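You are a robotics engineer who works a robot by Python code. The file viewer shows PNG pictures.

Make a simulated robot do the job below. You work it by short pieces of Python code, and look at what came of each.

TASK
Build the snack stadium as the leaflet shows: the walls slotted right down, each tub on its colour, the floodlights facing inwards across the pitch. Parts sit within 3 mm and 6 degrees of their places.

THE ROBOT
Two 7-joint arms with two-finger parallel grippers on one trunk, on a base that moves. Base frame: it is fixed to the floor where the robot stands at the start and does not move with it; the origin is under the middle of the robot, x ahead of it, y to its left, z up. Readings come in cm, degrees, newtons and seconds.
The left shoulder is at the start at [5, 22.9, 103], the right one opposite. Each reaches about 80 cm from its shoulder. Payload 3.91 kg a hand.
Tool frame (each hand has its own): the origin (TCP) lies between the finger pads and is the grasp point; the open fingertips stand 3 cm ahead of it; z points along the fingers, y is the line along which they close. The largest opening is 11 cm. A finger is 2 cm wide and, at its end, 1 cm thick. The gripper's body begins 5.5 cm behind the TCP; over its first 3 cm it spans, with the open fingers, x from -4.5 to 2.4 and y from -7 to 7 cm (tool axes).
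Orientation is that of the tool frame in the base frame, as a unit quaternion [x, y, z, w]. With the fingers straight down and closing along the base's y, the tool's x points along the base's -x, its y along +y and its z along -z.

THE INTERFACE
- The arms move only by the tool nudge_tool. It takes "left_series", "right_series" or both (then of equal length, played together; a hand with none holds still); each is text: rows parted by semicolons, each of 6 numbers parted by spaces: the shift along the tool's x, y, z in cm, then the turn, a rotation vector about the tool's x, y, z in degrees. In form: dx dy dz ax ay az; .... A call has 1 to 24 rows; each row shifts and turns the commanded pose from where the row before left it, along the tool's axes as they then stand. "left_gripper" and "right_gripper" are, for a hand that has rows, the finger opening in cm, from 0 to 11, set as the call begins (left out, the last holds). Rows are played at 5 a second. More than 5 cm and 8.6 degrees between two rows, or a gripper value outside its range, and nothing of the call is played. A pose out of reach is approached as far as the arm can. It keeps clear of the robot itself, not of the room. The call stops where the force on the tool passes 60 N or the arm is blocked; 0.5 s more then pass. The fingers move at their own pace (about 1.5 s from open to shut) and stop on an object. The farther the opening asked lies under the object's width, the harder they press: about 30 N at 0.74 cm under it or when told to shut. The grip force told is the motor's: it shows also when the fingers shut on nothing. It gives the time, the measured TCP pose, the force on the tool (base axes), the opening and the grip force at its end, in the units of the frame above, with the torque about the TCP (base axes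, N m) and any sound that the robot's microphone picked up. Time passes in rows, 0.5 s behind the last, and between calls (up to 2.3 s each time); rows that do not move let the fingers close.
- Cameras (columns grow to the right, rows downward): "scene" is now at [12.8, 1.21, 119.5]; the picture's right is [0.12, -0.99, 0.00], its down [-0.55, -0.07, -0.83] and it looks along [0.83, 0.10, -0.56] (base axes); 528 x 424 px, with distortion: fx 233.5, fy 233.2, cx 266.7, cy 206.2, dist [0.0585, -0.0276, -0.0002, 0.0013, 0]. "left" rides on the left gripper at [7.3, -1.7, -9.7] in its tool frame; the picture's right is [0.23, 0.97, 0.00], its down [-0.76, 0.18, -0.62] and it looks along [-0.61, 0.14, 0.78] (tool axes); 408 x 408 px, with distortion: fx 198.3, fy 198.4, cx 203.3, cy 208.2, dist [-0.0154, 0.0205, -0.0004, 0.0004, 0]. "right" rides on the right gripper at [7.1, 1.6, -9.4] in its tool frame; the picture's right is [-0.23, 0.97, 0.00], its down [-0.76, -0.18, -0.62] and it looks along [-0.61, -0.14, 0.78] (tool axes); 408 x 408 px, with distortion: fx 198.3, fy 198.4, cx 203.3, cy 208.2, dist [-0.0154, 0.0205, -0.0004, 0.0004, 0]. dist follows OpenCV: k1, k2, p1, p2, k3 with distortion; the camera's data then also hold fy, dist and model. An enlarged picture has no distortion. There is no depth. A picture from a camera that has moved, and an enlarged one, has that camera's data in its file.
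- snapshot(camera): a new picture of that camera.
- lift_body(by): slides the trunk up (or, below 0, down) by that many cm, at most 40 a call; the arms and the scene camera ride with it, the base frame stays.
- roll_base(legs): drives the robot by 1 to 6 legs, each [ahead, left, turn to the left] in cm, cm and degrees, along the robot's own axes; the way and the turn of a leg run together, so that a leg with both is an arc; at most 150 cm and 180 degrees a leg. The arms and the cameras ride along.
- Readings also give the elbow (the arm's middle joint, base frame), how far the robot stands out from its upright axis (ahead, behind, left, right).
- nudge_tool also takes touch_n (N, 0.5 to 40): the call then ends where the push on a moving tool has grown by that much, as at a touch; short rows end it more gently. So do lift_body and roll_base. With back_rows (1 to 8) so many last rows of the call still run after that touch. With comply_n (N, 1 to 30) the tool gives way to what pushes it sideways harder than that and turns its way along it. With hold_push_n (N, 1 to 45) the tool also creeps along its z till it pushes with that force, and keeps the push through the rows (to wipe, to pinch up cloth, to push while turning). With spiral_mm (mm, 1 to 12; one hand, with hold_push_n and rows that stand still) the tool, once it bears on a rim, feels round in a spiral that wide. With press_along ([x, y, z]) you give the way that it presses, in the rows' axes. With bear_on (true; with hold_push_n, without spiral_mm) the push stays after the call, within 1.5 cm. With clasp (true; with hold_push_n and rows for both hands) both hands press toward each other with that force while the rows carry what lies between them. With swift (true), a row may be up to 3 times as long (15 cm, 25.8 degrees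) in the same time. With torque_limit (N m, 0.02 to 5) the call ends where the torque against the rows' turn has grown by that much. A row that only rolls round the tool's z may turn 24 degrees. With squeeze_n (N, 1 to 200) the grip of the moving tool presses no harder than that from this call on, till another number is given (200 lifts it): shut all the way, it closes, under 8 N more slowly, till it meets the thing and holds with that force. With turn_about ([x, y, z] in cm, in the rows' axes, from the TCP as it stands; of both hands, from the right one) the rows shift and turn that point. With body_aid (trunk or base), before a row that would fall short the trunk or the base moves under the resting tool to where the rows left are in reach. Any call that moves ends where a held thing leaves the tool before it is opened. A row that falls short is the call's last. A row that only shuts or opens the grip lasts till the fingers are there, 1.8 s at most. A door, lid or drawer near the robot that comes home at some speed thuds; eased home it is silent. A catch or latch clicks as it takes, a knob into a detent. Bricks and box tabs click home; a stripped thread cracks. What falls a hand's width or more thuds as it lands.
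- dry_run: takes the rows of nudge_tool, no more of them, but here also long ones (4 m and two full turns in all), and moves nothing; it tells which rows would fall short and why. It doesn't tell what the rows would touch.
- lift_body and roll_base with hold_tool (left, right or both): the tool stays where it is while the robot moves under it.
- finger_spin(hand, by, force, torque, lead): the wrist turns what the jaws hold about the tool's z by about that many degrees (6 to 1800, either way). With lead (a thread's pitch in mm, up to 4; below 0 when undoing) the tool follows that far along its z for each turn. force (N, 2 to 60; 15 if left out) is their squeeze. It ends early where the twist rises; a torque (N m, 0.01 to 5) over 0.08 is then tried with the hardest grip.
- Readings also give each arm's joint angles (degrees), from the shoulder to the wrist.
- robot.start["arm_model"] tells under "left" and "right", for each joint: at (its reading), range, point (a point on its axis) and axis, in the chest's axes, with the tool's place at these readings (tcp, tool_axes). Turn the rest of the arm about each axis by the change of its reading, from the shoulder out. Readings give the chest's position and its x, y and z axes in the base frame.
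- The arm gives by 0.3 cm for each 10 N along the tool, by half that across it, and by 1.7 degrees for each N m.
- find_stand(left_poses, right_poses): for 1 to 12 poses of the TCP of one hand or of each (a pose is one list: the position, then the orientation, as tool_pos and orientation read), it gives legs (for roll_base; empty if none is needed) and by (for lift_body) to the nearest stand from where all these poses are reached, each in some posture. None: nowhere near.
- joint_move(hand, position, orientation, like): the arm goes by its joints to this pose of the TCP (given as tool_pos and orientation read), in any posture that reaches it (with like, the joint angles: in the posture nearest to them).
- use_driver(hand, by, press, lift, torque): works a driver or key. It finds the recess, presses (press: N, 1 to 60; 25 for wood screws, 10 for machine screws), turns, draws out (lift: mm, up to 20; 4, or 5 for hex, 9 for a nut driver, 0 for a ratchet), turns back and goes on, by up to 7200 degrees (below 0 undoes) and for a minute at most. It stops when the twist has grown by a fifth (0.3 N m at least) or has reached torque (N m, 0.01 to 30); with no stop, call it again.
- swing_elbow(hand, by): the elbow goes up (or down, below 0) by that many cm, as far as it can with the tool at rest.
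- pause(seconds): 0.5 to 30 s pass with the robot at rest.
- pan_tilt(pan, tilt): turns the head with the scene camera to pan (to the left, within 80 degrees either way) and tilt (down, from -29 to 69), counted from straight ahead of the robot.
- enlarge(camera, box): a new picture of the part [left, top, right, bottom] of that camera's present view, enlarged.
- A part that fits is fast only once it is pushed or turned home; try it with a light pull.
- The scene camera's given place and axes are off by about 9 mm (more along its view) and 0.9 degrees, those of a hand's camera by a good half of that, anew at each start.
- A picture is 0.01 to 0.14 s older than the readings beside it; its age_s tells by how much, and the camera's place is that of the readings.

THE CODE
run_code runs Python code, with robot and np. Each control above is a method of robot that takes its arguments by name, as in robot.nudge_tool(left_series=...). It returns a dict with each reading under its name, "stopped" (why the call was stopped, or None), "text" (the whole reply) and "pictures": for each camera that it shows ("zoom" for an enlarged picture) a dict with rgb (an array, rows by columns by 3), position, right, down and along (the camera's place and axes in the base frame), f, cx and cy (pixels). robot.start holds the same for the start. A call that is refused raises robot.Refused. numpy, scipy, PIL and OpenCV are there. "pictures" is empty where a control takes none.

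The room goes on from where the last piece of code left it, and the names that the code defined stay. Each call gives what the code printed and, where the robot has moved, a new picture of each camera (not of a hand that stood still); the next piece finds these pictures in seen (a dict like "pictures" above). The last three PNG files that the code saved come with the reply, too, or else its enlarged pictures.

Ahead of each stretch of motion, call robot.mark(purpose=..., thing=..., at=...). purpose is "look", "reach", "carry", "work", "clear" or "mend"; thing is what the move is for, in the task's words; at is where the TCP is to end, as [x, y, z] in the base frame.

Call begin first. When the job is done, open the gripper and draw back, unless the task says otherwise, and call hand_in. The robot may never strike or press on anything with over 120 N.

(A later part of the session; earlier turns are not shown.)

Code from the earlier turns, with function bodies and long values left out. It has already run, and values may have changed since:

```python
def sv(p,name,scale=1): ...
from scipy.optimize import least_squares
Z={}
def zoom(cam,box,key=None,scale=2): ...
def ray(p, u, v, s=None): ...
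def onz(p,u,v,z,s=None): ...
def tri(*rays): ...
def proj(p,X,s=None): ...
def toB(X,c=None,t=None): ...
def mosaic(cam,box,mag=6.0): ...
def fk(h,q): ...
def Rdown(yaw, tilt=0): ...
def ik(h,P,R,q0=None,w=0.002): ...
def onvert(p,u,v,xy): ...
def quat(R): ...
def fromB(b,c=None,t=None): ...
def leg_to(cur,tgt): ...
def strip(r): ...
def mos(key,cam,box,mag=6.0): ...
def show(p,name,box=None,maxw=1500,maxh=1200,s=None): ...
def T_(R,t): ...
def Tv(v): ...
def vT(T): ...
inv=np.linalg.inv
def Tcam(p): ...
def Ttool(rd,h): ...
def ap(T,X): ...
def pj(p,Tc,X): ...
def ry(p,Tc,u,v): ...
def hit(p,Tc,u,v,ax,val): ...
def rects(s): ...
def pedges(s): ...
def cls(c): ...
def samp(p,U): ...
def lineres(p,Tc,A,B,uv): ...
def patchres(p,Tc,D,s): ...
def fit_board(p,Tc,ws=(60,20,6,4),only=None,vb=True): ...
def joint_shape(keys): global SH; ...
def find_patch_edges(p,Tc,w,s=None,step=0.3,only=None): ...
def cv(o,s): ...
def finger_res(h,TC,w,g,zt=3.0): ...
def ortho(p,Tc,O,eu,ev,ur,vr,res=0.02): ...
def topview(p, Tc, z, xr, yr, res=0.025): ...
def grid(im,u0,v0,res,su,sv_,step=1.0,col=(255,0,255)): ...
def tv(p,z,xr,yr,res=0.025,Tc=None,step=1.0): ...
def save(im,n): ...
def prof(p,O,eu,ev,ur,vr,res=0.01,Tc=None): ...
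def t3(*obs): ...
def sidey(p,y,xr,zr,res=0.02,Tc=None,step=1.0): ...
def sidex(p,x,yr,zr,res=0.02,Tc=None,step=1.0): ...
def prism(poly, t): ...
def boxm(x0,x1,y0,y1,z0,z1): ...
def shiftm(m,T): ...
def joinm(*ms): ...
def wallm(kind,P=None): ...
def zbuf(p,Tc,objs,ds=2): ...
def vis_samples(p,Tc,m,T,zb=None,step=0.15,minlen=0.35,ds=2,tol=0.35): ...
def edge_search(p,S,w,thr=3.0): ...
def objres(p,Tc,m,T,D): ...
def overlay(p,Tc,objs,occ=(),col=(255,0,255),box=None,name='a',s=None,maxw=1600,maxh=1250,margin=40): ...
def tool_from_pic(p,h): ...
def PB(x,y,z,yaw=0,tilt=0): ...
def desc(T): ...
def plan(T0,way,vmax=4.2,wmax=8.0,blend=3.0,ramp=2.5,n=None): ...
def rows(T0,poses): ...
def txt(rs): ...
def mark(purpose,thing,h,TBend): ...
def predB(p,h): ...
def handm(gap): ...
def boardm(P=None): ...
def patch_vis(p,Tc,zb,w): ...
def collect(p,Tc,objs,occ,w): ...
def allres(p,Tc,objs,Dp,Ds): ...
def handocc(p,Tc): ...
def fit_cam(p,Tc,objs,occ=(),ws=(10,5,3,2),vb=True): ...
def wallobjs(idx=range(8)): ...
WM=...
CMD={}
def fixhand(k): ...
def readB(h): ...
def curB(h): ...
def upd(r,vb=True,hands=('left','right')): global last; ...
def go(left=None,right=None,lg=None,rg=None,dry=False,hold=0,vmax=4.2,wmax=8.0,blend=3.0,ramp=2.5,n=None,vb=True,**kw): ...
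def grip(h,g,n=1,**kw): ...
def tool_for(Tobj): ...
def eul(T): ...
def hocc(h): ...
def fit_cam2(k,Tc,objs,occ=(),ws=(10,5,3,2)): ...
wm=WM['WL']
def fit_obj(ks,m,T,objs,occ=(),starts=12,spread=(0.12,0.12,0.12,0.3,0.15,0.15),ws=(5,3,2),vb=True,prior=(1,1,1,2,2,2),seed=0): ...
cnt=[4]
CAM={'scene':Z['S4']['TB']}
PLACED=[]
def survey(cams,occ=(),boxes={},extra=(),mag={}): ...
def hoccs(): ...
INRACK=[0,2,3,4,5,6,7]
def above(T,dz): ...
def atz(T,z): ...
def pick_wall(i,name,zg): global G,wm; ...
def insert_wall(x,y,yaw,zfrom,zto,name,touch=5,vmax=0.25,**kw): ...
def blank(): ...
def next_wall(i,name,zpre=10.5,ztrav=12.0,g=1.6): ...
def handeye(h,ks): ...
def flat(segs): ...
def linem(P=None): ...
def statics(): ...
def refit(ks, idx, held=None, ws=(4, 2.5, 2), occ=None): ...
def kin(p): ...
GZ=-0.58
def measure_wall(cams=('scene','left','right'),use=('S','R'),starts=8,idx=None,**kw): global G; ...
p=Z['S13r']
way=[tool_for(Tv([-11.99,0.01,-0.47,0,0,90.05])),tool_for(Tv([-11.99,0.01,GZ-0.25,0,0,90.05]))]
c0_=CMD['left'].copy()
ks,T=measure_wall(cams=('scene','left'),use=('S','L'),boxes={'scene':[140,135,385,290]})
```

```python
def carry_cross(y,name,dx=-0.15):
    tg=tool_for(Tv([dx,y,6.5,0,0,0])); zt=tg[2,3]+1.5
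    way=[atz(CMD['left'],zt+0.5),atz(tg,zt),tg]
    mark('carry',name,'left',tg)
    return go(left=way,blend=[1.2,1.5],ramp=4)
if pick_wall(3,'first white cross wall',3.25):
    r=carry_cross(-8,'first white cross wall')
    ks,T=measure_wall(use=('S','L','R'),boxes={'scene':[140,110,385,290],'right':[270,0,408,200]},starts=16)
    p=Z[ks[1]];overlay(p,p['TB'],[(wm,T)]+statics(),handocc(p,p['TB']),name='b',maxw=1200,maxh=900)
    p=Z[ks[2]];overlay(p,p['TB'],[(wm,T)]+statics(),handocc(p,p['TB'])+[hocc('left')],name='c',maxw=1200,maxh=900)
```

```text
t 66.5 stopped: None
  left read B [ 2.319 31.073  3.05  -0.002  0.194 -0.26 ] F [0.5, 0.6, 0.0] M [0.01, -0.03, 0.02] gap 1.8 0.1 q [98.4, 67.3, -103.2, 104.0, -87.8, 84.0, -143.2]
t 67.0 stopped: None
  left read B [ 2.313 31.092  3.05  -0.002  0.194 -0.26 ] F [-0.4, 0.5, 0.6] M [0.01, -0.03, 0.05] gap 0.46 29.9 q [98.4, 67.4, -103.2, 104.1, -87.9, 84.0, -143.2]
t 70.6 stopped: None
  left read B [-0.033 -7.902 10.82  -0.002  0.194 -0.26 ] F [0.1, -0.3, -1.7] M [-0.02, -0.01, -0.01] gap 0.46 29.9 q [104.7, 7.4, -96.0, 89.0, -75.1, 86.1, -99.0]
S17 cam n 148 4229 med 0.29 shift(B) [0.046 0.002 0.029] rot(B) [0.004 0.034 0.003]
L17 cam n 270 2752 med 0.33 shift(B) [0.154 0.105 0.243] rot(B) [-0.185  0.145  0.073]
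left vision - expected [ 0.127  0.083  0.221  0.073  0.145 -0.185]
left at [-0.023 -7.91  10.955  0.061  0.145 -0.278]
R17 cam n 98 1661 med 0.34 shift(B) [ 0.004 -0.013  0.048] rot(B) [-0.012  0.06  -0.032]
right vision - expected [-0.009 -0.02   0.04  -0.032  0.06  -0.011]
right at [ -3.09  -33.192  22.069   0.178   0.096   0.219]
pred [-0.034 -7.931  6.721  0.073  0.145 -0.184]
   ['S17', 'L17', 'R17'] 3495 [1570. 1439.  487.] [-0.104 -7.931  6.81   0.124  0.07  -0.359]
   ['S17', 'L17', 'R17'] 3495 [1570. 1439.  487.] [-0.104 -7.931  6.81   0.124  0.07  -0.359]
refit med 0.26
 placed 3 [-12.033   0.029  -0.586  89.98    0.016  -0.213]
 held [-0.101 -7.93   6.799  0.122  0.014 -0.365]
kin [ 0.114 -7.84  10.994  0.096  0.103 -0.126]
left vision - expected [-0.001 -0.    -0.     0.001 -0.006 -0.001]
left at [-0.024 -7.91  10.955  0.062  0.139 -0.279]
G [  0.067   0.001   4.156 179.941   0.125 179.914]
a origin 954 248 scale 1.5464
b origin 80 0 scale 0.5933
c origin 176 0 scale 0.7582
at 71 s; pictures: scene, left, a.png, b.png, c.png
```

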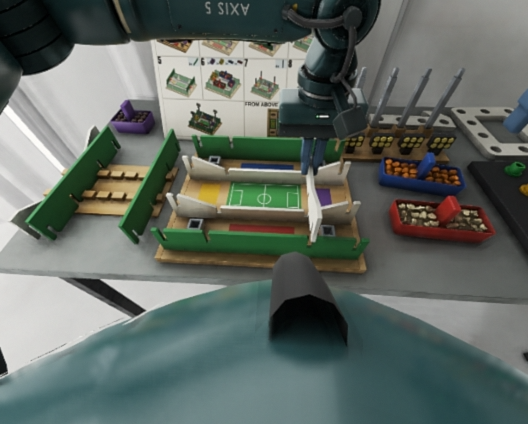

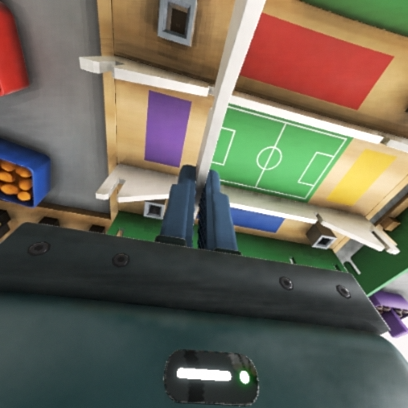

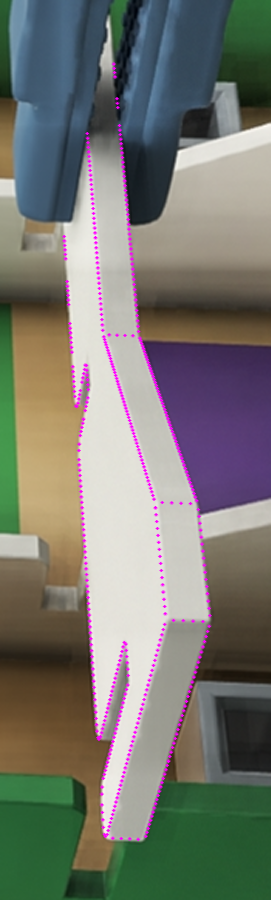

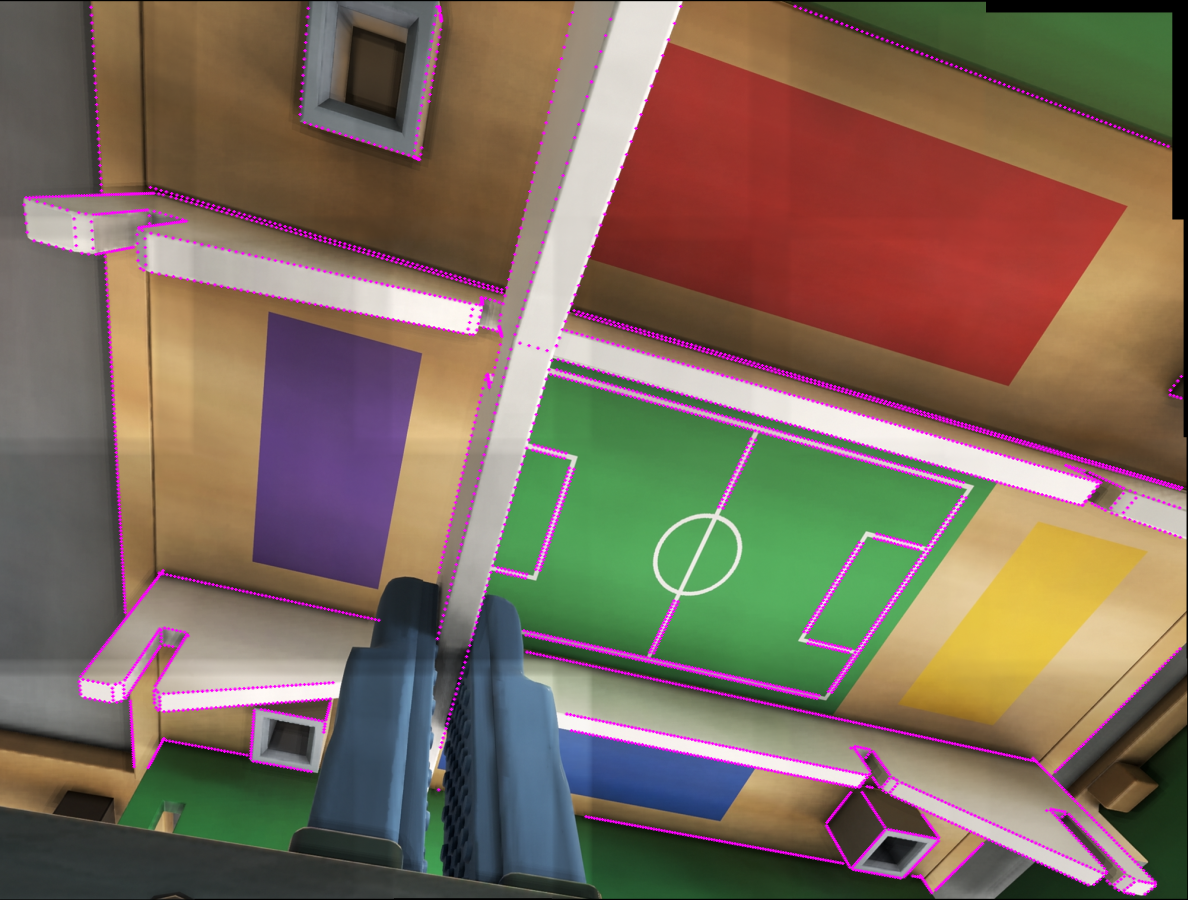

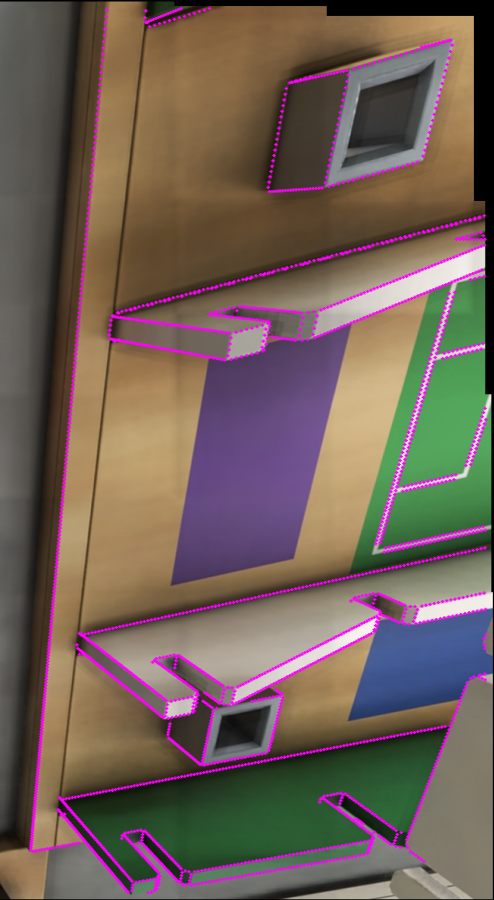

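```python
r=insert_wall(-0.01,-7.985,0,6.2,-0.3,'first white cross wall into its slots',touch=7,vmax=0.42)
ks,T=measure_wall(use=('S','L','R'),boxes={'scene':[140,110,385,290],'right':[270,0,408,200]},starts=12,idx=[])
```

```text
t 75.2 stopped: stopped in row 19 (left hand): the force on the tool changed by as much as was asked; the commanded pose now lies on the row's line, as far along as the tool got
  left read B [-0.036 -7.788  3.88  -0.002  0.307 -0.277] F [-0.4, 0.3, 0.2] M [0.0, 0.0, 0.0] gap 0.46 29.8 q [98.4, 7.0, -100.6, 89.9, -81.3, 80.3, -98.0]
  >> ["stopped in row 19 (left hand): the force on the tool changed by as much as was asked; the commanded pose now lies on the row's line, as far along as the tool got"]
  !! pose from readings left 0.23
moved [-0.003  0.114 -6.94  -0.     0.113 -0.017]
wall est [-0.01  -7.985 -0.141 -0.     0.     0.   ]
S18 cam n 120 3721 med 0.35 shift(B) [-0.006 -0.084 -0.005] rot(B) [0.083 0.002 0.029]
L18 cam n 147 1374 med 0.34 shift(B) [0.019 0.186 0.162] rot(B) [-0.404  0.061  0.032]
left vision - expected [ 0.008  0.121  0.145  0.031  0.061 -0.404]
left at [ 0.074 -7.871  4.16  -0.028  0.186 -0.318]
R18 cam n 46 1157 med 0.42 shift(B) [-0.043 -0.107 -0.184] rot(B) [ 0.243 -0.094 -0.015]
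right vision - expected [-0.025 -0.063 -0.177 -0.015 -0.095  0.243]
right at [ -3.116 -33.255  21.893   0.163   0.001   0.462]
pred [-0.007 -7.893  0.004  0.032  0.061 -0.404]
   ['S18', 'L18', 'R18'] 3294 [ 925. 1476.  893.] [ 0.055 -7.888  0.008  0.124  0.288 -0.328]
   ['S18', 'L18', 'R18'] 3237 [1053. 1486.  698.] [ 0.003 -7.891  0.028  0.097  0.339 -0.307]
refit med 0.32
 held [-0.008 -7.9    0.016  0.089  0.209 -0.335]
kin [ 0.082 -7.899  4.3    0.108  0.14  -0.098]
left vision - expected [ 0.003 -0.011 -0.005  0.027  0.     0.047]
left at [ 0.077 -7.882  4.155 -0.001  0.186 -0.271]
G [  0.071   0.001   4.139 179.91   -0.022 179.936]
a origin 927 454 scale 1.8182
at 75 s; pictures: scene, left, a.png
```

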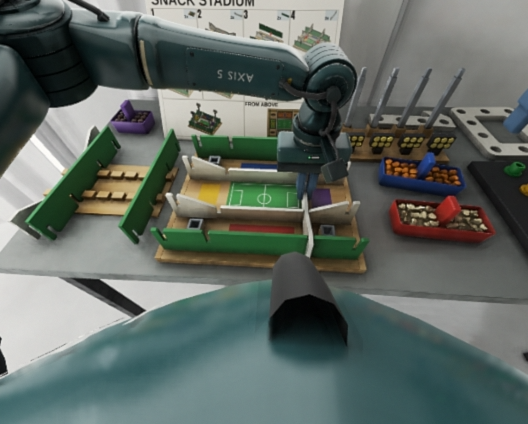

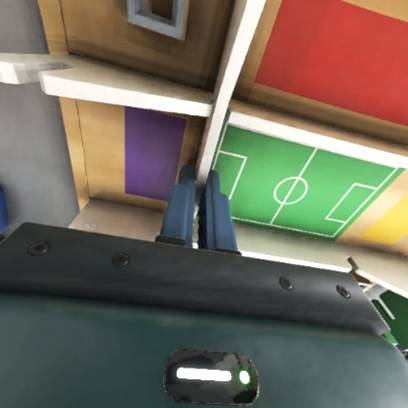

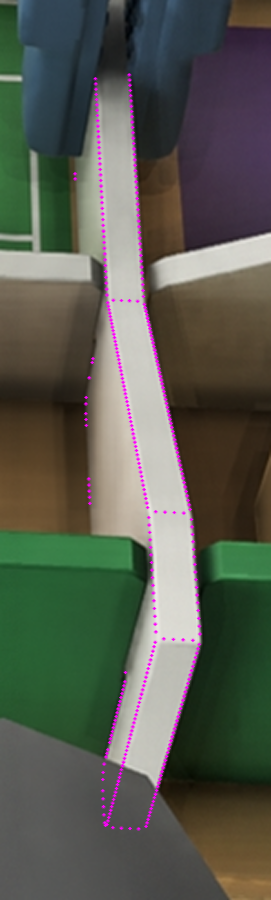

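```python
PLACED.append((wm,T))
next_wall(6,'second white cross wall',zpre=9.3,ztrav=11.5,g=1.5)
```

```text
t 75.7 stopped: None
  left read B [-0.036 -7.788  3.87  -0.002  0.307 -0.277] F [0.3, 0.1, -0.4] M [0.03, 0.01, -0.01] gap 1.52 0.0 q [98.4, 7.0, -100.6, 89.9, -81.3, 80.3, -98.0]
t 79.2 stopped: None
  left read B [ 2.409 40.109  9.39  -0.115  0.244  0.08 ] F [0.4, 0.0, 0.6] M [0.01, -0.01, -0.03] gap 1.52 0.0 q [104.9, 74.1, -99.5, 94.5, -85.5, 94.7, -159.2]
L19 cam n 0 568 med 0.21 shift(B) [0.178 0.007 0.19 ] rot(B) [ 0.051  0.19  -0.004]
left vision - expected [ 0.146  0.015  0.167 -0.004  0.19   0.051]
left at [ 2.316 40.171  9.467 -0.004  0.19   0.051]
a origin 0 0 scale 0.4286
at 79 s; pictures: scene, left, a.png
```

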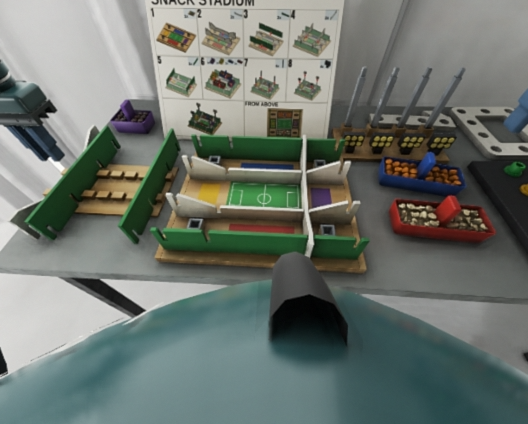

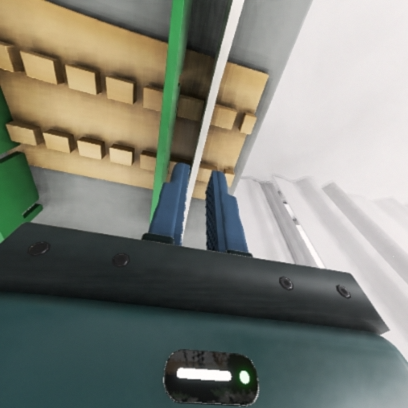

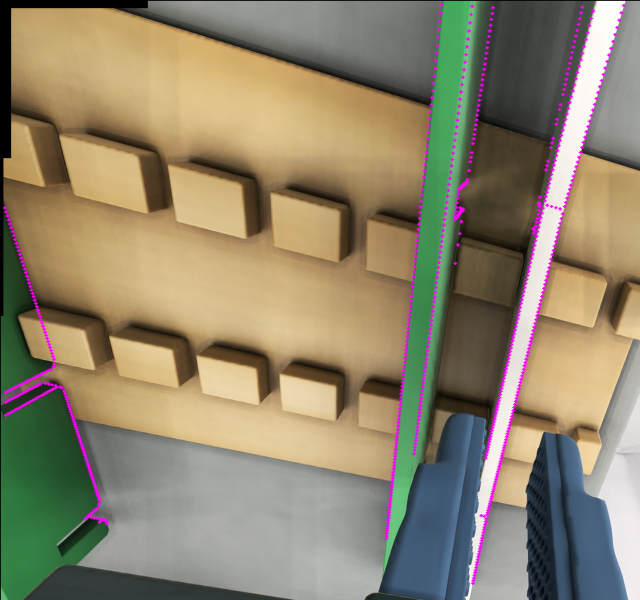

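```python
print('kin',desc(kin(Z[ks[1]])),desc(kin(Z['L19'])))
if pick_wall(6,'second white cross wall',3.25):
    r=carry_cross(8,'second white cross wall',dx=0)
    ks,T=measure_wall(cams=('scene','left'),use=('S','L'),boxes={'scene':[140,110,385,290]},starts=16,idx=[0,1,2,3,4])
    p=Z[ks[1]];overlay(p,p['TB'],[(wm,T)]+statics(),handocc(p,p['TB']),name='b',maxw=1200,maxh=900)
```

```text
kin [ 0.082 -7.899  4.3    0.108  0.14  -0.098] [ 2.113 40.157  9.62   0.026  0.158  0.024]
t 82.3 stopped: None
  left read B [ 2.06  40.088  3.21  -0.002 -0.34   0.05 ] F [0.3, -0.2, 0.1] M [0.0, -0.03, -0.02] gap 1.52 0.1 q [97.8, 75.2, -101.7, 96.4, -88.7, 85.4, -158.4]
t 83.1 stopped: None
  left read B [ 2.06  40.088  3.22  -0.115 -0.227  0.033] F [0.0, 0.7, 0.8] M [-0.02, -0.02, 0.0] gap 0.5 30.1 q [97.8, 75.2, -101.7, 96.4, -88.7, 85.4, -158.5]
t 86.7 stopped: None
  left read B [-0.22   7.983 10.65  -0.002 -0.324  0.163] F [-0.3, 0.2, -0.6] M [-0.04, 0.01, 0.0] gap 0.5 29.9 q [105.1, 35.6, -96.8, 109.1, -78.1, 88.0, -106.9]
S20 cam n 136 4384 med 0.34 shift(B) [-0.     0.06   0.005] rot(B) [-0.043 -0.001 -0.041]
L20 cam n 137 1926 med 0.27 shift(B) [-0.346 -0.24  -0.156] rot(B) [ 0.379 -0.415 -0.014]
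left vision - expected [-0.275 -0.177 -0.094 -0.015 -0.415  0.379]
left at [-0.275  7.841 10.64  -0.021 -0.416  0.128]
pred [-0.244  7.851  6.406 -0.015 -0.415  0.379]
   ['S20', 'L20'] 3659 [2081. 1578.] [-0.181  7.843  6.403  0.05   0.118 -0.003]
   ['S20', 'L20'] 3659 [2079. 1579.] [-0.18   7.843  6.403  0.052  0.125  0.004]
refit med 0.21
 placed 0 [ 4.951  0.073 -0.563 89.981  0.071 -0.138]
 placed 1 [-4.981  0.054 -0.57  90.026  0.029 -0.03 ]
 placed 2 [11.954  0.074 -0.59  90.101 -0.005  0.139]
 placed 3 [-12.04    0.056  -0.595  90.052   0.017  -0.134]
 placed 4 [-0.024 -7.898  0.053  0.075 -0.005 -0.184]
 held [-0.168  7.864  6.381  0.069 -0.005 -0.101]
kin [-0.334  7.81  10.745  0.055 -0.27   0.176]
left vision - expected [-0.023  0.024  0.006  0.017 -0.032 -0.092]
left at [-0.298  7.865 10.646 -0.004 -0.448  0.035]
G [ -0.097  -0.003   4.266 179.927  -0.443 179.864]
a origin 268 160 scale 1.391
b origin 0 0 scale 0.5764
at 87 s; pictures: scene, left, a.png, b.png
```

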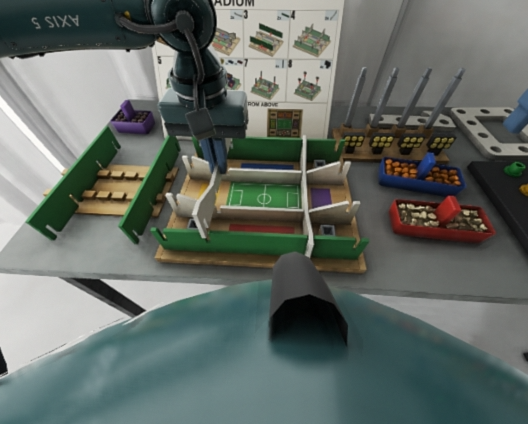

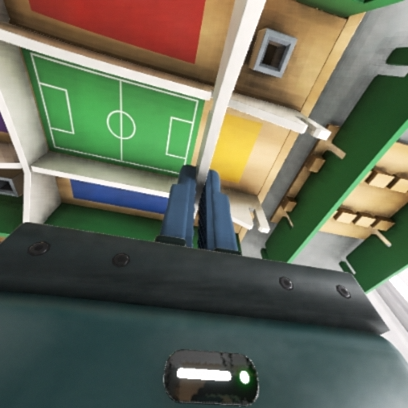

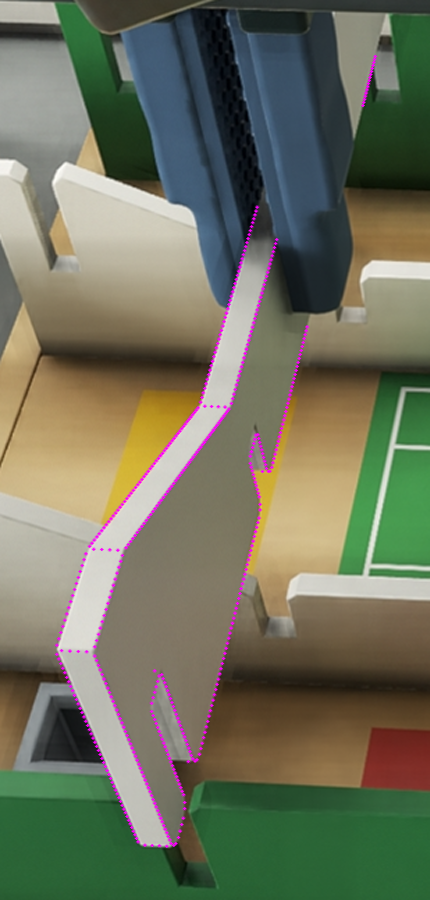

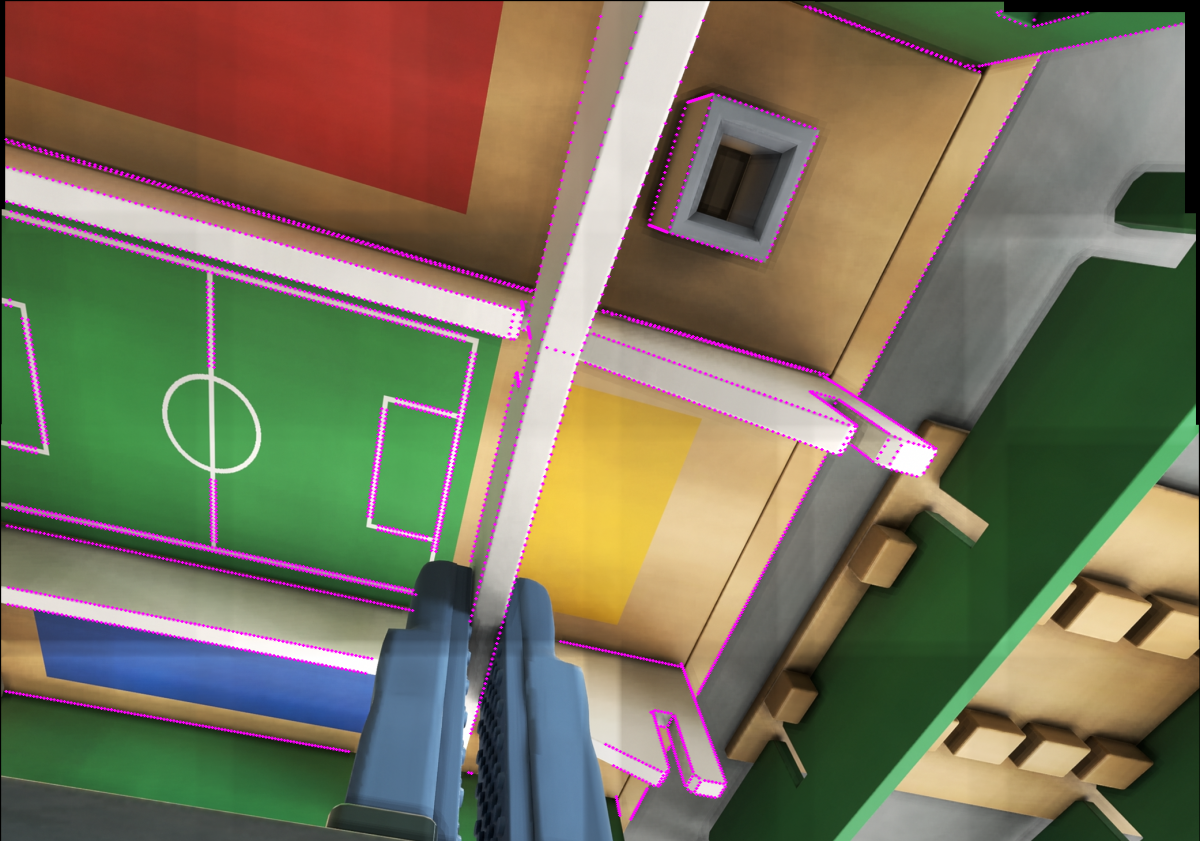

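```python
r=insert_wall(-0.01,8.03,0.03,6.15,-0.3,'second white cross wall into its slots',touch=7,vmax=0.42)
ks,T=measure_wall(cams=('scene','left'),use=('S','L'),boxes={'scene':[140,110,385,290]},starts=12,idx=[0,1,2,3,4])
```

```text
t 91.0 stopped: stopped in row 18 (left hand): the force on the tool changed by as much as was asked; the commanded pose now lies on the row's line, as far along as the tool got
  left read B [-0.075  8.193  4.23  -0.002 -0.21   0.147] F [-2.6, 0.6, 0.4] M [-0.01, -0.01, 0.01] gap 0.5 30.0 q [99.0, 35.7, -101.5, 109.6, -85.3, 81.8, -106.5]
  >> ["stopped in row 18 (left hand): the force on the tool changed by as much as was asked; the commanded pose now lies on the row's line, as far along as the tool got"]
  !! pose from readings left 0.32
moved [ 0.146  0.211 -6.42   0.     0.113 -0.017]
wall est [-0.01   8.03  -0.039  0.03   0.     0.   ]
S21 cam n 106 2685 med 0.32 shift(B) [0.033 0.047 0.075] rot(B) [-0.043  0.065 -0.039]
L21 cam n 54 797 med 0.35 shift(B) [0.112 0.091 0.098] rot(B) [-0.082  0.087  0.035]
left vision - expected [ 0.096  0.082  0.085  0.035  0.087 -0.082]
left at [-0.043  8.105  4.311 -0.009 -0.356  0.054]
pred [ 0.08   8.106  0.046  0.065  0.087 -0.082]
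   ['S21', 'L21'] 3306 [1713. 1593.] [ 0.085  8.109  0.025  0.112  0.242 -0.037]
   ['S21', 'L21'] 3306 [1713. 1593.] [ 0.085  8.109  0.025  0.113  0.243 -0.037]
refit med 0.27
 placed 0 [ 4.972 -0.011 -0.791 90.093  0.516  0.249]
 placed 1 [-4.985  0.065 -0.543 89.956  0.122  0.162]
 placed 2 [12.172  0.08  -0.902 90.133  0.036  0.222]
 placed 3 [-12.052   0.06   -0.677  89.941  -0.122  -0.185]
 placed 4 [ 0.158 -7.904 -0.007  0.072 -0.026 -0.179]
 held [ 0.112  8.121 -0.01   0.12   0.217 -0.037]
kin [-0.113  8.105  4.322  0.024 -0.187  0.075]
left vision - expected [ 0.001  0.005 -0.007 -0.034 -0.048 -0.012]
left at [-0.043  8.11   4.304 -0.043 -0.404  0.043]
G [ -0.124   0.007   4.315 179.837  -0.621 179.922]
a origin 327 417 scale 1.8072
at 91 s; pictures: scene, left, a.png
```

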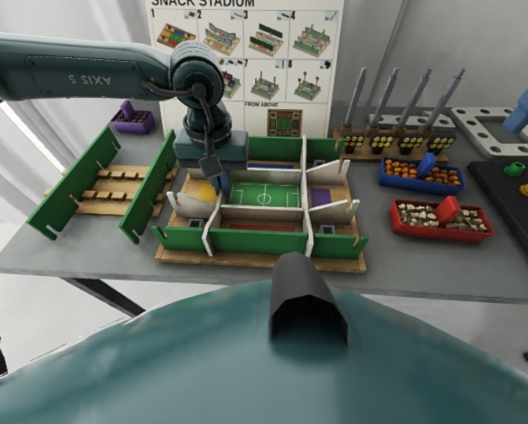

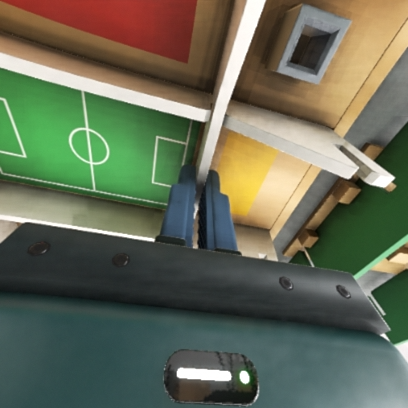

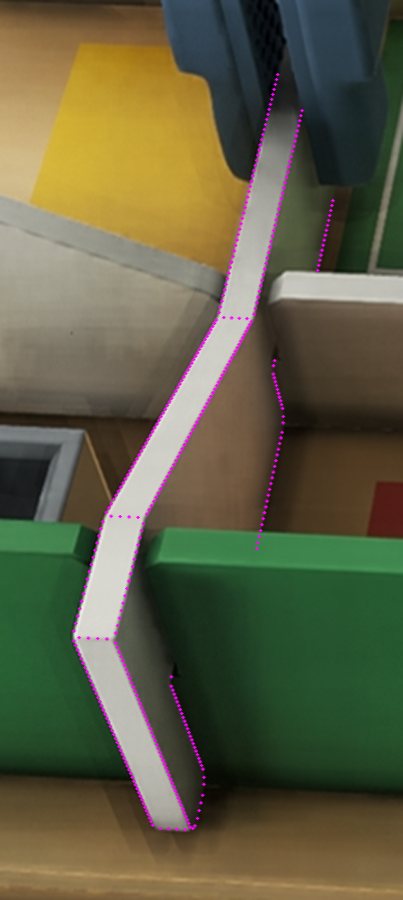

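```python
PLACED[:]=[(WM['WL'],Tv([4.97,0.07,-0.58,0,0,90])),(WM['WL'],Tv([-4.98,0.06,-0.58,0,0,90.02])),(WM['GL'],Tv([11.97,0.07,-0.58,0,0,90.08])),(WM['GL'],Tv([-12.03,0.06,-0.58,0,0,90.03])),(WM['WC'],Tv([0,-7.9,0.02,0,0,0.07])),(WM['WC'],Tv([0.05,8.1,0.02,0,0,0.1]))]
def refit(ks,idx,held=None,ws=(4,2.5,2),occ=None,pri=(8,8,60,8,60,8)):
    occ=hoccs() if occ is None else occ
    P0={i:PLACED[i][1].copy() for i in idx}
    for w in ws:
        objs=statics()+([held] if held else []); mov=[2+i for i in idx]+([len(objs)-1] if held else [])
        DD={k:collect(Z[k],Z[k]['TB'],objs,[o[:2] for o in occ if len(o)==2 or o[2]!=Z[k]['cam']]+handocc(Z[k],Z[k]['TB']),w*(1 if Z[k]['cam']=='scene' else 1.5)) for k in ks}
        def un(x):
            o=list(objs)
            for j,i in enumerate(mov): o[i]=(o[i][0],o[i][1]@Tv(x[6*j:6*j+6]))
            return o,{k:Z[k]['TB']@Tv(x[6*(len(mov)+j):6*(len(mov)+j)+6]) for j,k in enumerate(ks)}
        def f(x):
            o,C=un(x); pr=[np.tile(vT(inv(P0[i])@o[2+i][1])*pri/5,25) for i in idx]
            return np.concatenate([allres(Z[k],C[k],o,*DD[k])*(1 if Z[k]['cam']=='scene' else 0.7) for k in ks]+[x*5]+pr)
        s=least_squares(f,np.zeros(6*(len(mov)+len(ks))),loss='cauchy',f_scale=0.6,max_nfev=10); o,C=un(s.x)
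        for k in ks: Z[k]['TB']=C[k]
        for i in idx: PLACED[i]=o[2+i]
        if held: held=o[-1]
    print('refit med %.2f'%np.median(np.abs(s.fun)))
    for i in idx: print(' placed',i,eul(PLACED[i][1]))
    for k in ks:
        if Z[k]['cam']=='scene': CAM['scene']=Z[k]['TB']
    if held: print(' held',eul(held[1])); return held[1]
CAM['scene']=Z['S20']['TB']
next_wall(0,'first green cross wall',zpre=9.6,ztrav=11.0,g=1.8)
print('kin',desc(kin(Z['L%d'%cnt[0]])))
kL='L%d'%cnt[0]
ks=survey(['scene','right'],hoccs(),boxes={'scene':[140,110,385,290],'right':[270,0,408,200]})
refit(ks+[kL],range(6))
overlay(Z[ks[0]],Z[ks[0]]['TB'],statics(),hoccs()[0:0],name='b');
```

```text
t 91.5 stopped: None
  left read B [ 0.146  8.186  4.16  -0.002 -0.21   0.147] F [0.2, -0.4, -0.2] M [0.0, 0.03, 0.01] gap 1.77 0.1 q [99.0, 35.6, -101.5, 109.4, -85.3, 81.8, -106.7]
t 93.6 stopped: None
  left read B [ 2.074 22.064  9.56  -0.002  0.324 -0.163] F [-0.3, 0.0, 0.6] M [0.0, -0.04, -0.02] gap 1.77 0.0 q [103.5, 56.5, -98.1, 107.7, -81.7, 90.9, -128.8]
L22 cam n 19 1398 med 0.39 shift(B) [-0.081  0.065 -0.009] rot(B) [-0.179  0.176 -0.051]
left vision - expected [-0.11   0.028 -0.036 -0.051  0.176 -0.179]
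left at [ 2.066 22.164  9.564 -0.051  0.176 -0.179]
a origin 1050 0 scale 0.3955
kin [ 2.117 22.226  9.603  0.022  0.213 -0.05 ]
S23 cam n 68 4087 med 0.58 shift(B) [-0.586 -0.022 -0.219] rot(B) [ 0.02  -0.612  0.011]
R23 cam n 55 1178 med 0.61 shift(B) [-0.833  0.026 -0.621] rot(B) [ 0.402 -1.062 -0.408]
right vision - expected [-0.641  0.047 -0.485 -0.412 -1.062  0.403]
right at [ -3.757 -33.208  21.408  -0.249  -1.061   0.864]
refit med 0.26
 placed 0 [ 5.028  0.073 -0.545 90.141 -0.01   3.259]
 placed 1 [-5.029  0.047 -0.567 90.066  0.012  2.323]
 placed 2 [12.036  0.082 -0.508 90.197 -0.019  1.664]
 placed 3 [-12.015   0.06   -0.605  90.053   0.003   1.742]
 placed 4 [ 0.025 -7.906  0.019  0.053 -0.005 -0.231]
 placed 5 [ 0.052  8.127  0.002  0.217 -0.021 -0.052]
b origin 29 98 scale 1.1645
at 94 s; pictures: scene, left, a.png, b.png
```

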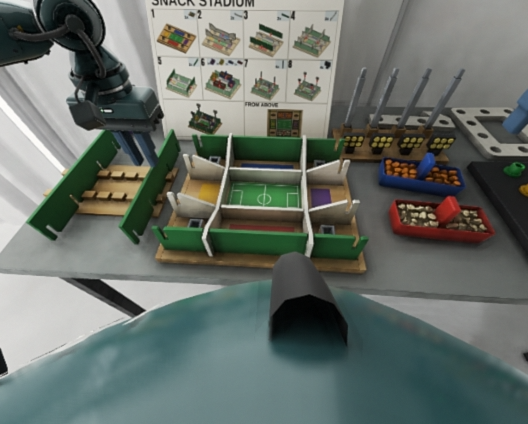

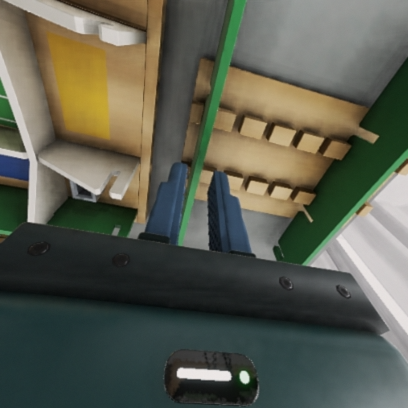

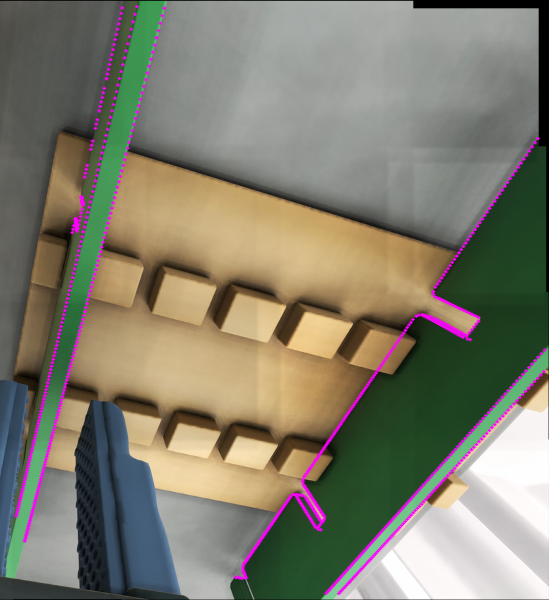

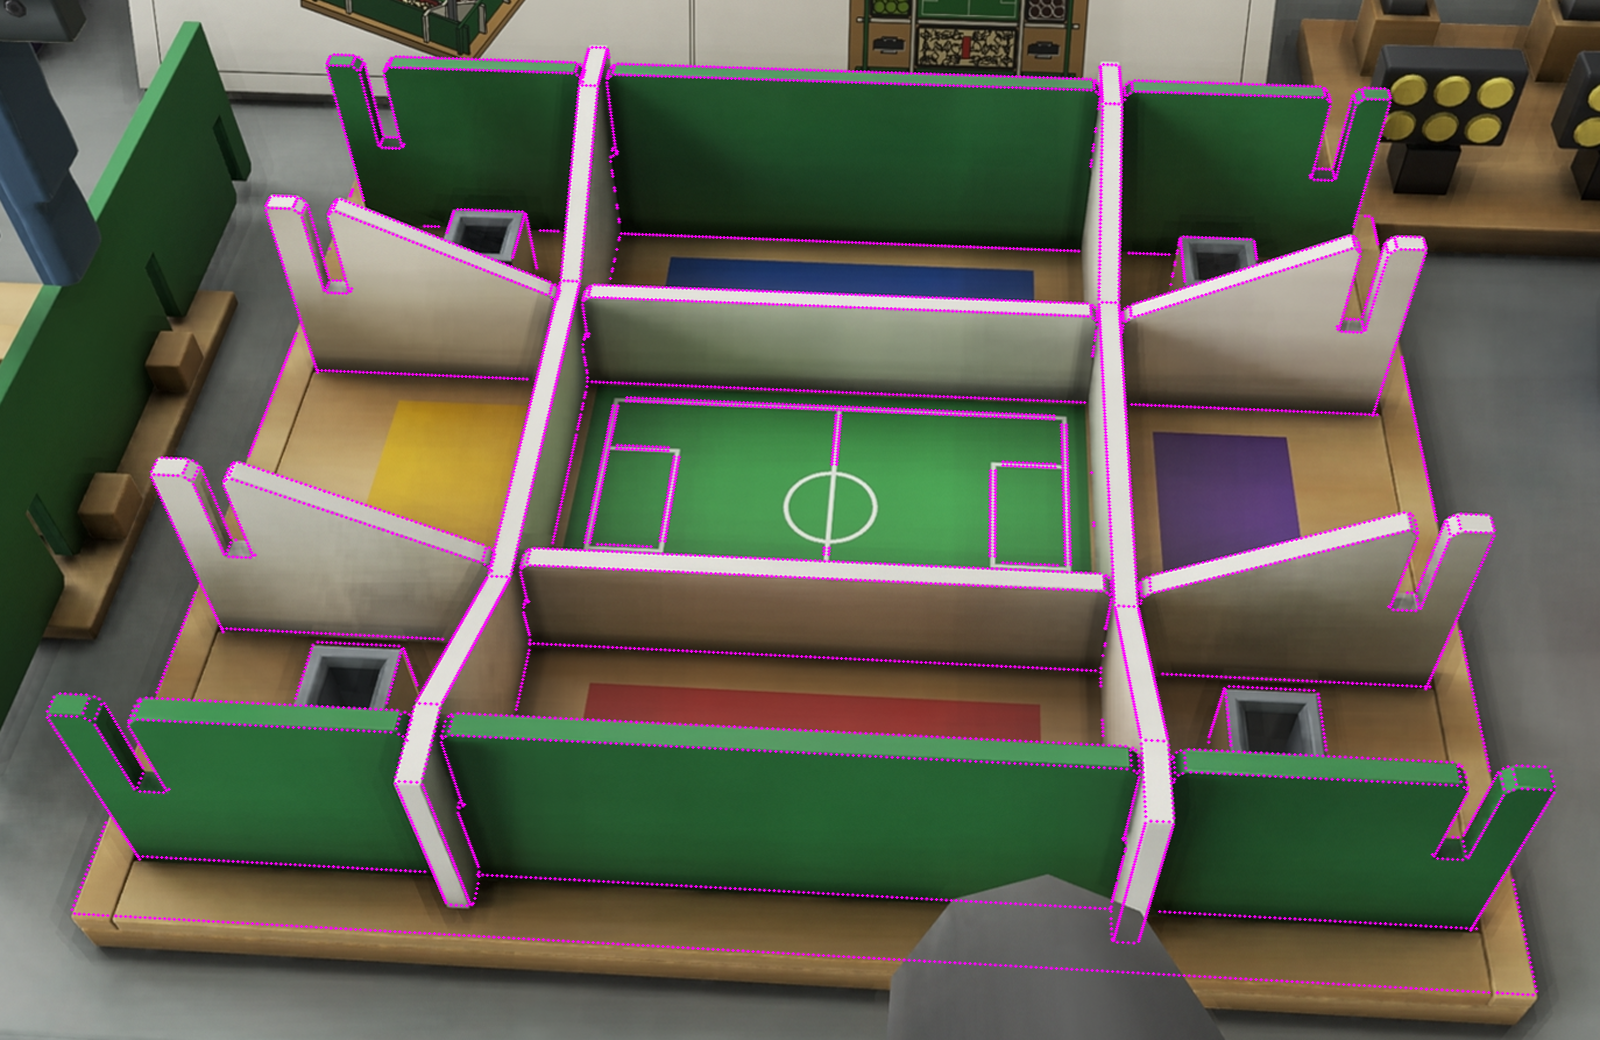

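```python
Z[ks[0]]['TB']=Z['S20']['TB'].copy(); Z[ks[1]]['TB']=Z['R17']['TB'].copy()
for it in range(2): refit(ks+[kL],range(6),ws=(5,3,2),pri=(8,8,60,1,60,8))
print(vT(inv(Z['S20']['TB'])@Z[ks[0]]['TB'])); fixhand(ks[1]); fixhand(kL)
overlay(Z[ks[0]],Z[ks[0]]['TB'],statics(),name='b');
p=Z[kL]; overlay(p,p['TB'],statics(),handocc(p,p['TB']),name='a',maxh=900);
```

```text
refit med 0.22
 placed 0 [ 5.024  0.067 -0.572 90.073 -0.043  4.58 ]
 placed 1 [-5.005  0.037 -0.515 90.186 -0.164  2.999]
 placed 2 [12.04   0.074 -0.581 90.105 -0.011  2.467]
 placed 3 [-11.966   0.07   -0.559  89.998   0.008   2.391]
 placed 4 [ 0.149 -7.905  0.004  0.058  0.002 -0.175]
 placed 5 [ 0.13   8.115 -0.003  0.06  -0.012 -0.208]
refit med 0.19
 placed 0 [ 5.021  0.067 -0.574 90.098 -0.06   4.634]
 placed 1 [-5.012  0.038 -0.515 90.182 -0.175  3.177]
 placed 2 [12.046  0.075 -0.593 90.093 -0.004  2.546]
 placed 3 [-11.965   0.071  -0.553  89.994   0.012   2.41 ]
 placed 4 [ 0.152 -7.904  0.003  0.058  0.011 -0.164]
 placed 5 [ 0.122  8.109  0.014  0.051 -0.009 -0.213]
[-0.022 -0.111 -0.066 -0.066  0.026  0.002]
right vision - expected [ 0.736 -0.008  0.628  0.533  1.211 -0.605]
right at [ -3.02  -33.216  22.036   0.284   0.151   0.259]
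left vision - expected [ 0.003 -0.02  -0.009  0.052 -0.004  0.097]
left at [ 2.068 22.143  9.555  0.001  0.173 -0.082]
b origin 29 96 scale 1.1645
a origin 0 0 scale 0.6662
at 94 s; pictures: b.png, a.png
```

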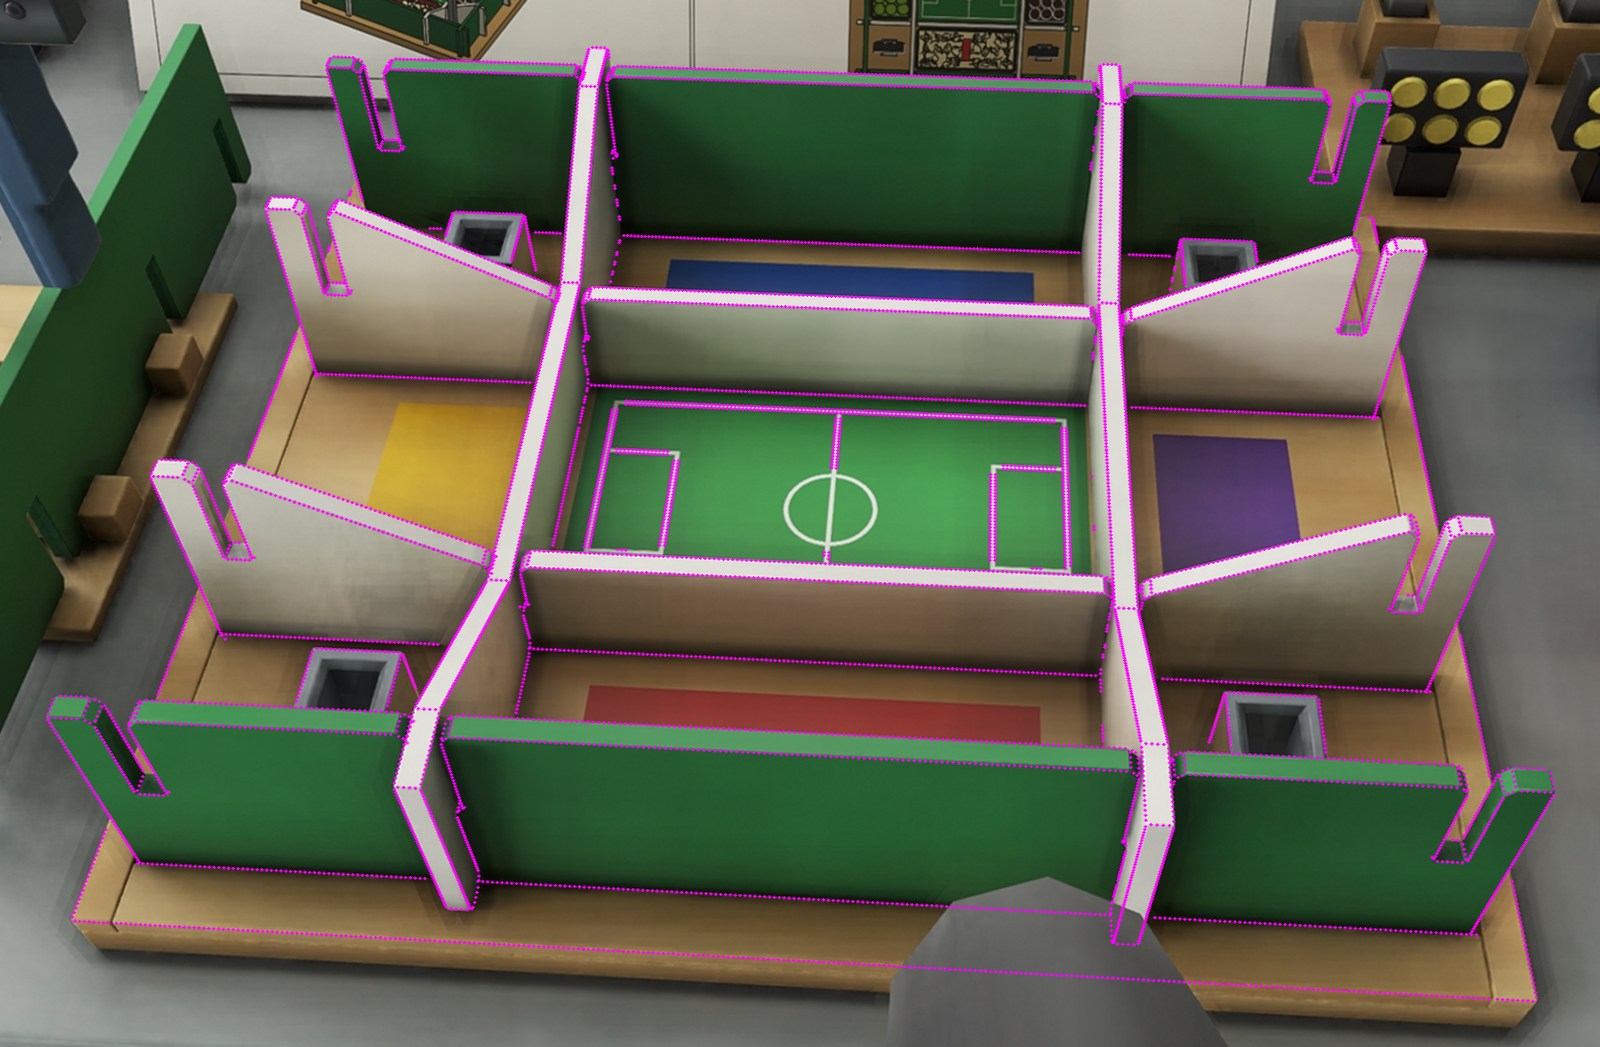

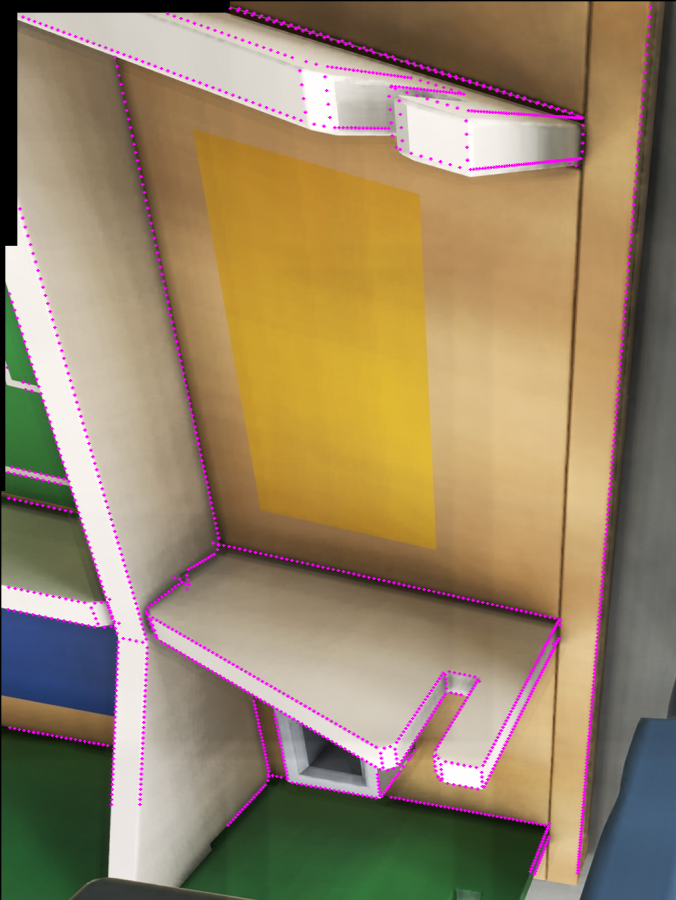

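```python
PLACED[1]=(WM['WL'],Tv([-4.98,0.06,-0.57,0,0,90.05])@Tv([0,0,0,4.3,0,0]))
if pick_wall(0,'first green cross wall',5.4):
    r=carry_cross(-14.94,'first green cross wall',dx=0.05)
    ks,T=measure_wall(use=('S','L','R'),boxes={'scene':[140,110,410,290],'right':[250,0,408,230]},starts=16,idx=range(6))
    p=Z[ks[1]];overlay(p,p['TB'],[(wm,T)]+statics(),handocc(p,p['TB']),name='b',maxw=1200,maxh=900)
    p=Z[ks[2]];overlay(p,p['TB'],[(wm,T)]+statics(),handocc(p,p['TB'])+[hocc('left')],name='c',maxw=1200,maxh=900)
```

```text
t 95.8 stopped: None
  left read B [ 2.49  22.105  5.38  -0.002  0.324 -0.163] F [0.1, 0.6, 0.8] M [0.04, 0.01, 0.0] gap 1.77 0.1 q [99.7, 56.2, -101.4, 107.7, -85.6, 85.3, -128.7]
t 96.3 stopped: None
  left read B [ 2.487 22.114  5.37  -0.002  0.324 -0.163] F [0.5, -0.4, -0.3] M [0.0, -0.04, 0.01] gap 0.55 30.1 q [99.7, 56.2, -101.4, 107.7, -85.6, 85.4, -128.7]
t 100.0 stopped: None
  left read B [  0.204 -14.825  12.63   -0.002   0.324  -0.163] F [-0.7, -0.4, -0.8] M [0.0, 0.0, -0.01] gap 0.54 29.6 q [105.7, -5.9, -94.2, 73.3, -73.2, 89.0, -100.9]
S24 cam n 110 4933 med 0.26 shift(B) [ 0.024 -0.    -0.168] rot(B) [0.001 0.02  0.001]
L24 cam n 133 2540 med 0.33 shift(B) [ 0.324  0.136 -0.021] rot(B) [-0.138  0.2    0.03 ]
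left vision - expected [ 0.289  0.116 -0.049  0.03   0.2   -0.138]
left at [  0.339 -14.822  12.835   0.017   0.2    -0.149]
R24 cam n 29 823 med 0.26 shift(B) [0.036 0.051 0.06 ] rot(B) [-0.097  0.059  0.019]
right vision - expected [ 0.025  0.035  0.055  0.018  0.059 -0.097]
right at [ -2.995 -33.181  22.091   0.303   0.21    0.162]
pred [  0.317 -14.839   6.451   0.03    0.2    -0.138]
   ['S24', 'L24', 'R24'] 5801 [2301. 1500. 2000.] [  0.177 -14.851   6.449   0.042  -0.002  -0.284]
   ['S24', 'L24', 'R24'] 5797 [2304. 1492. 2001.] [  0.176 -14.851   6.449   0.039   0.003  -0.264]
refit med 0.20
 placed 0 [ 5.013  0.065 -0.564 90.046 -0.04   4.595]
 placed 1 [-4.979  0.059 -0.566 89.975  0.001  3.134]
 placed 2 [12.052  0.07  -0.596 90.053  0.008  2.473]
 placed 3 [-11.955   0.073  -0.564  89.96    0.027   2.373]
 placed 4 [ 0.121 -7.889  0.017  0.048  0.011  0.025]
 placed 5 [ 0.128  8.114  0.025  0.059 -0.008 -0.038]
 held [  0.134 -14.842   6.467   0.01    0.016  -0.269]
kin [  0.121 -14.746  12.723   0.022   0.247   0.015]
left vision - expected [-0.015  0.011 -0.009 -0.045 -0.014  0.007]
left at [  0.325 -14.812  12.827  -0.028   0.186  -0.142]
G [  0.17   -0.015   6.361 179.962   0.17  179.873]
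a origin 1135 78 scale 1.1765
b origin 595 0 scale 0.5933
c origin 293 0 scale 0.7323
at 100 s; pictures: scene, left, a.png, b.png, c.png
```

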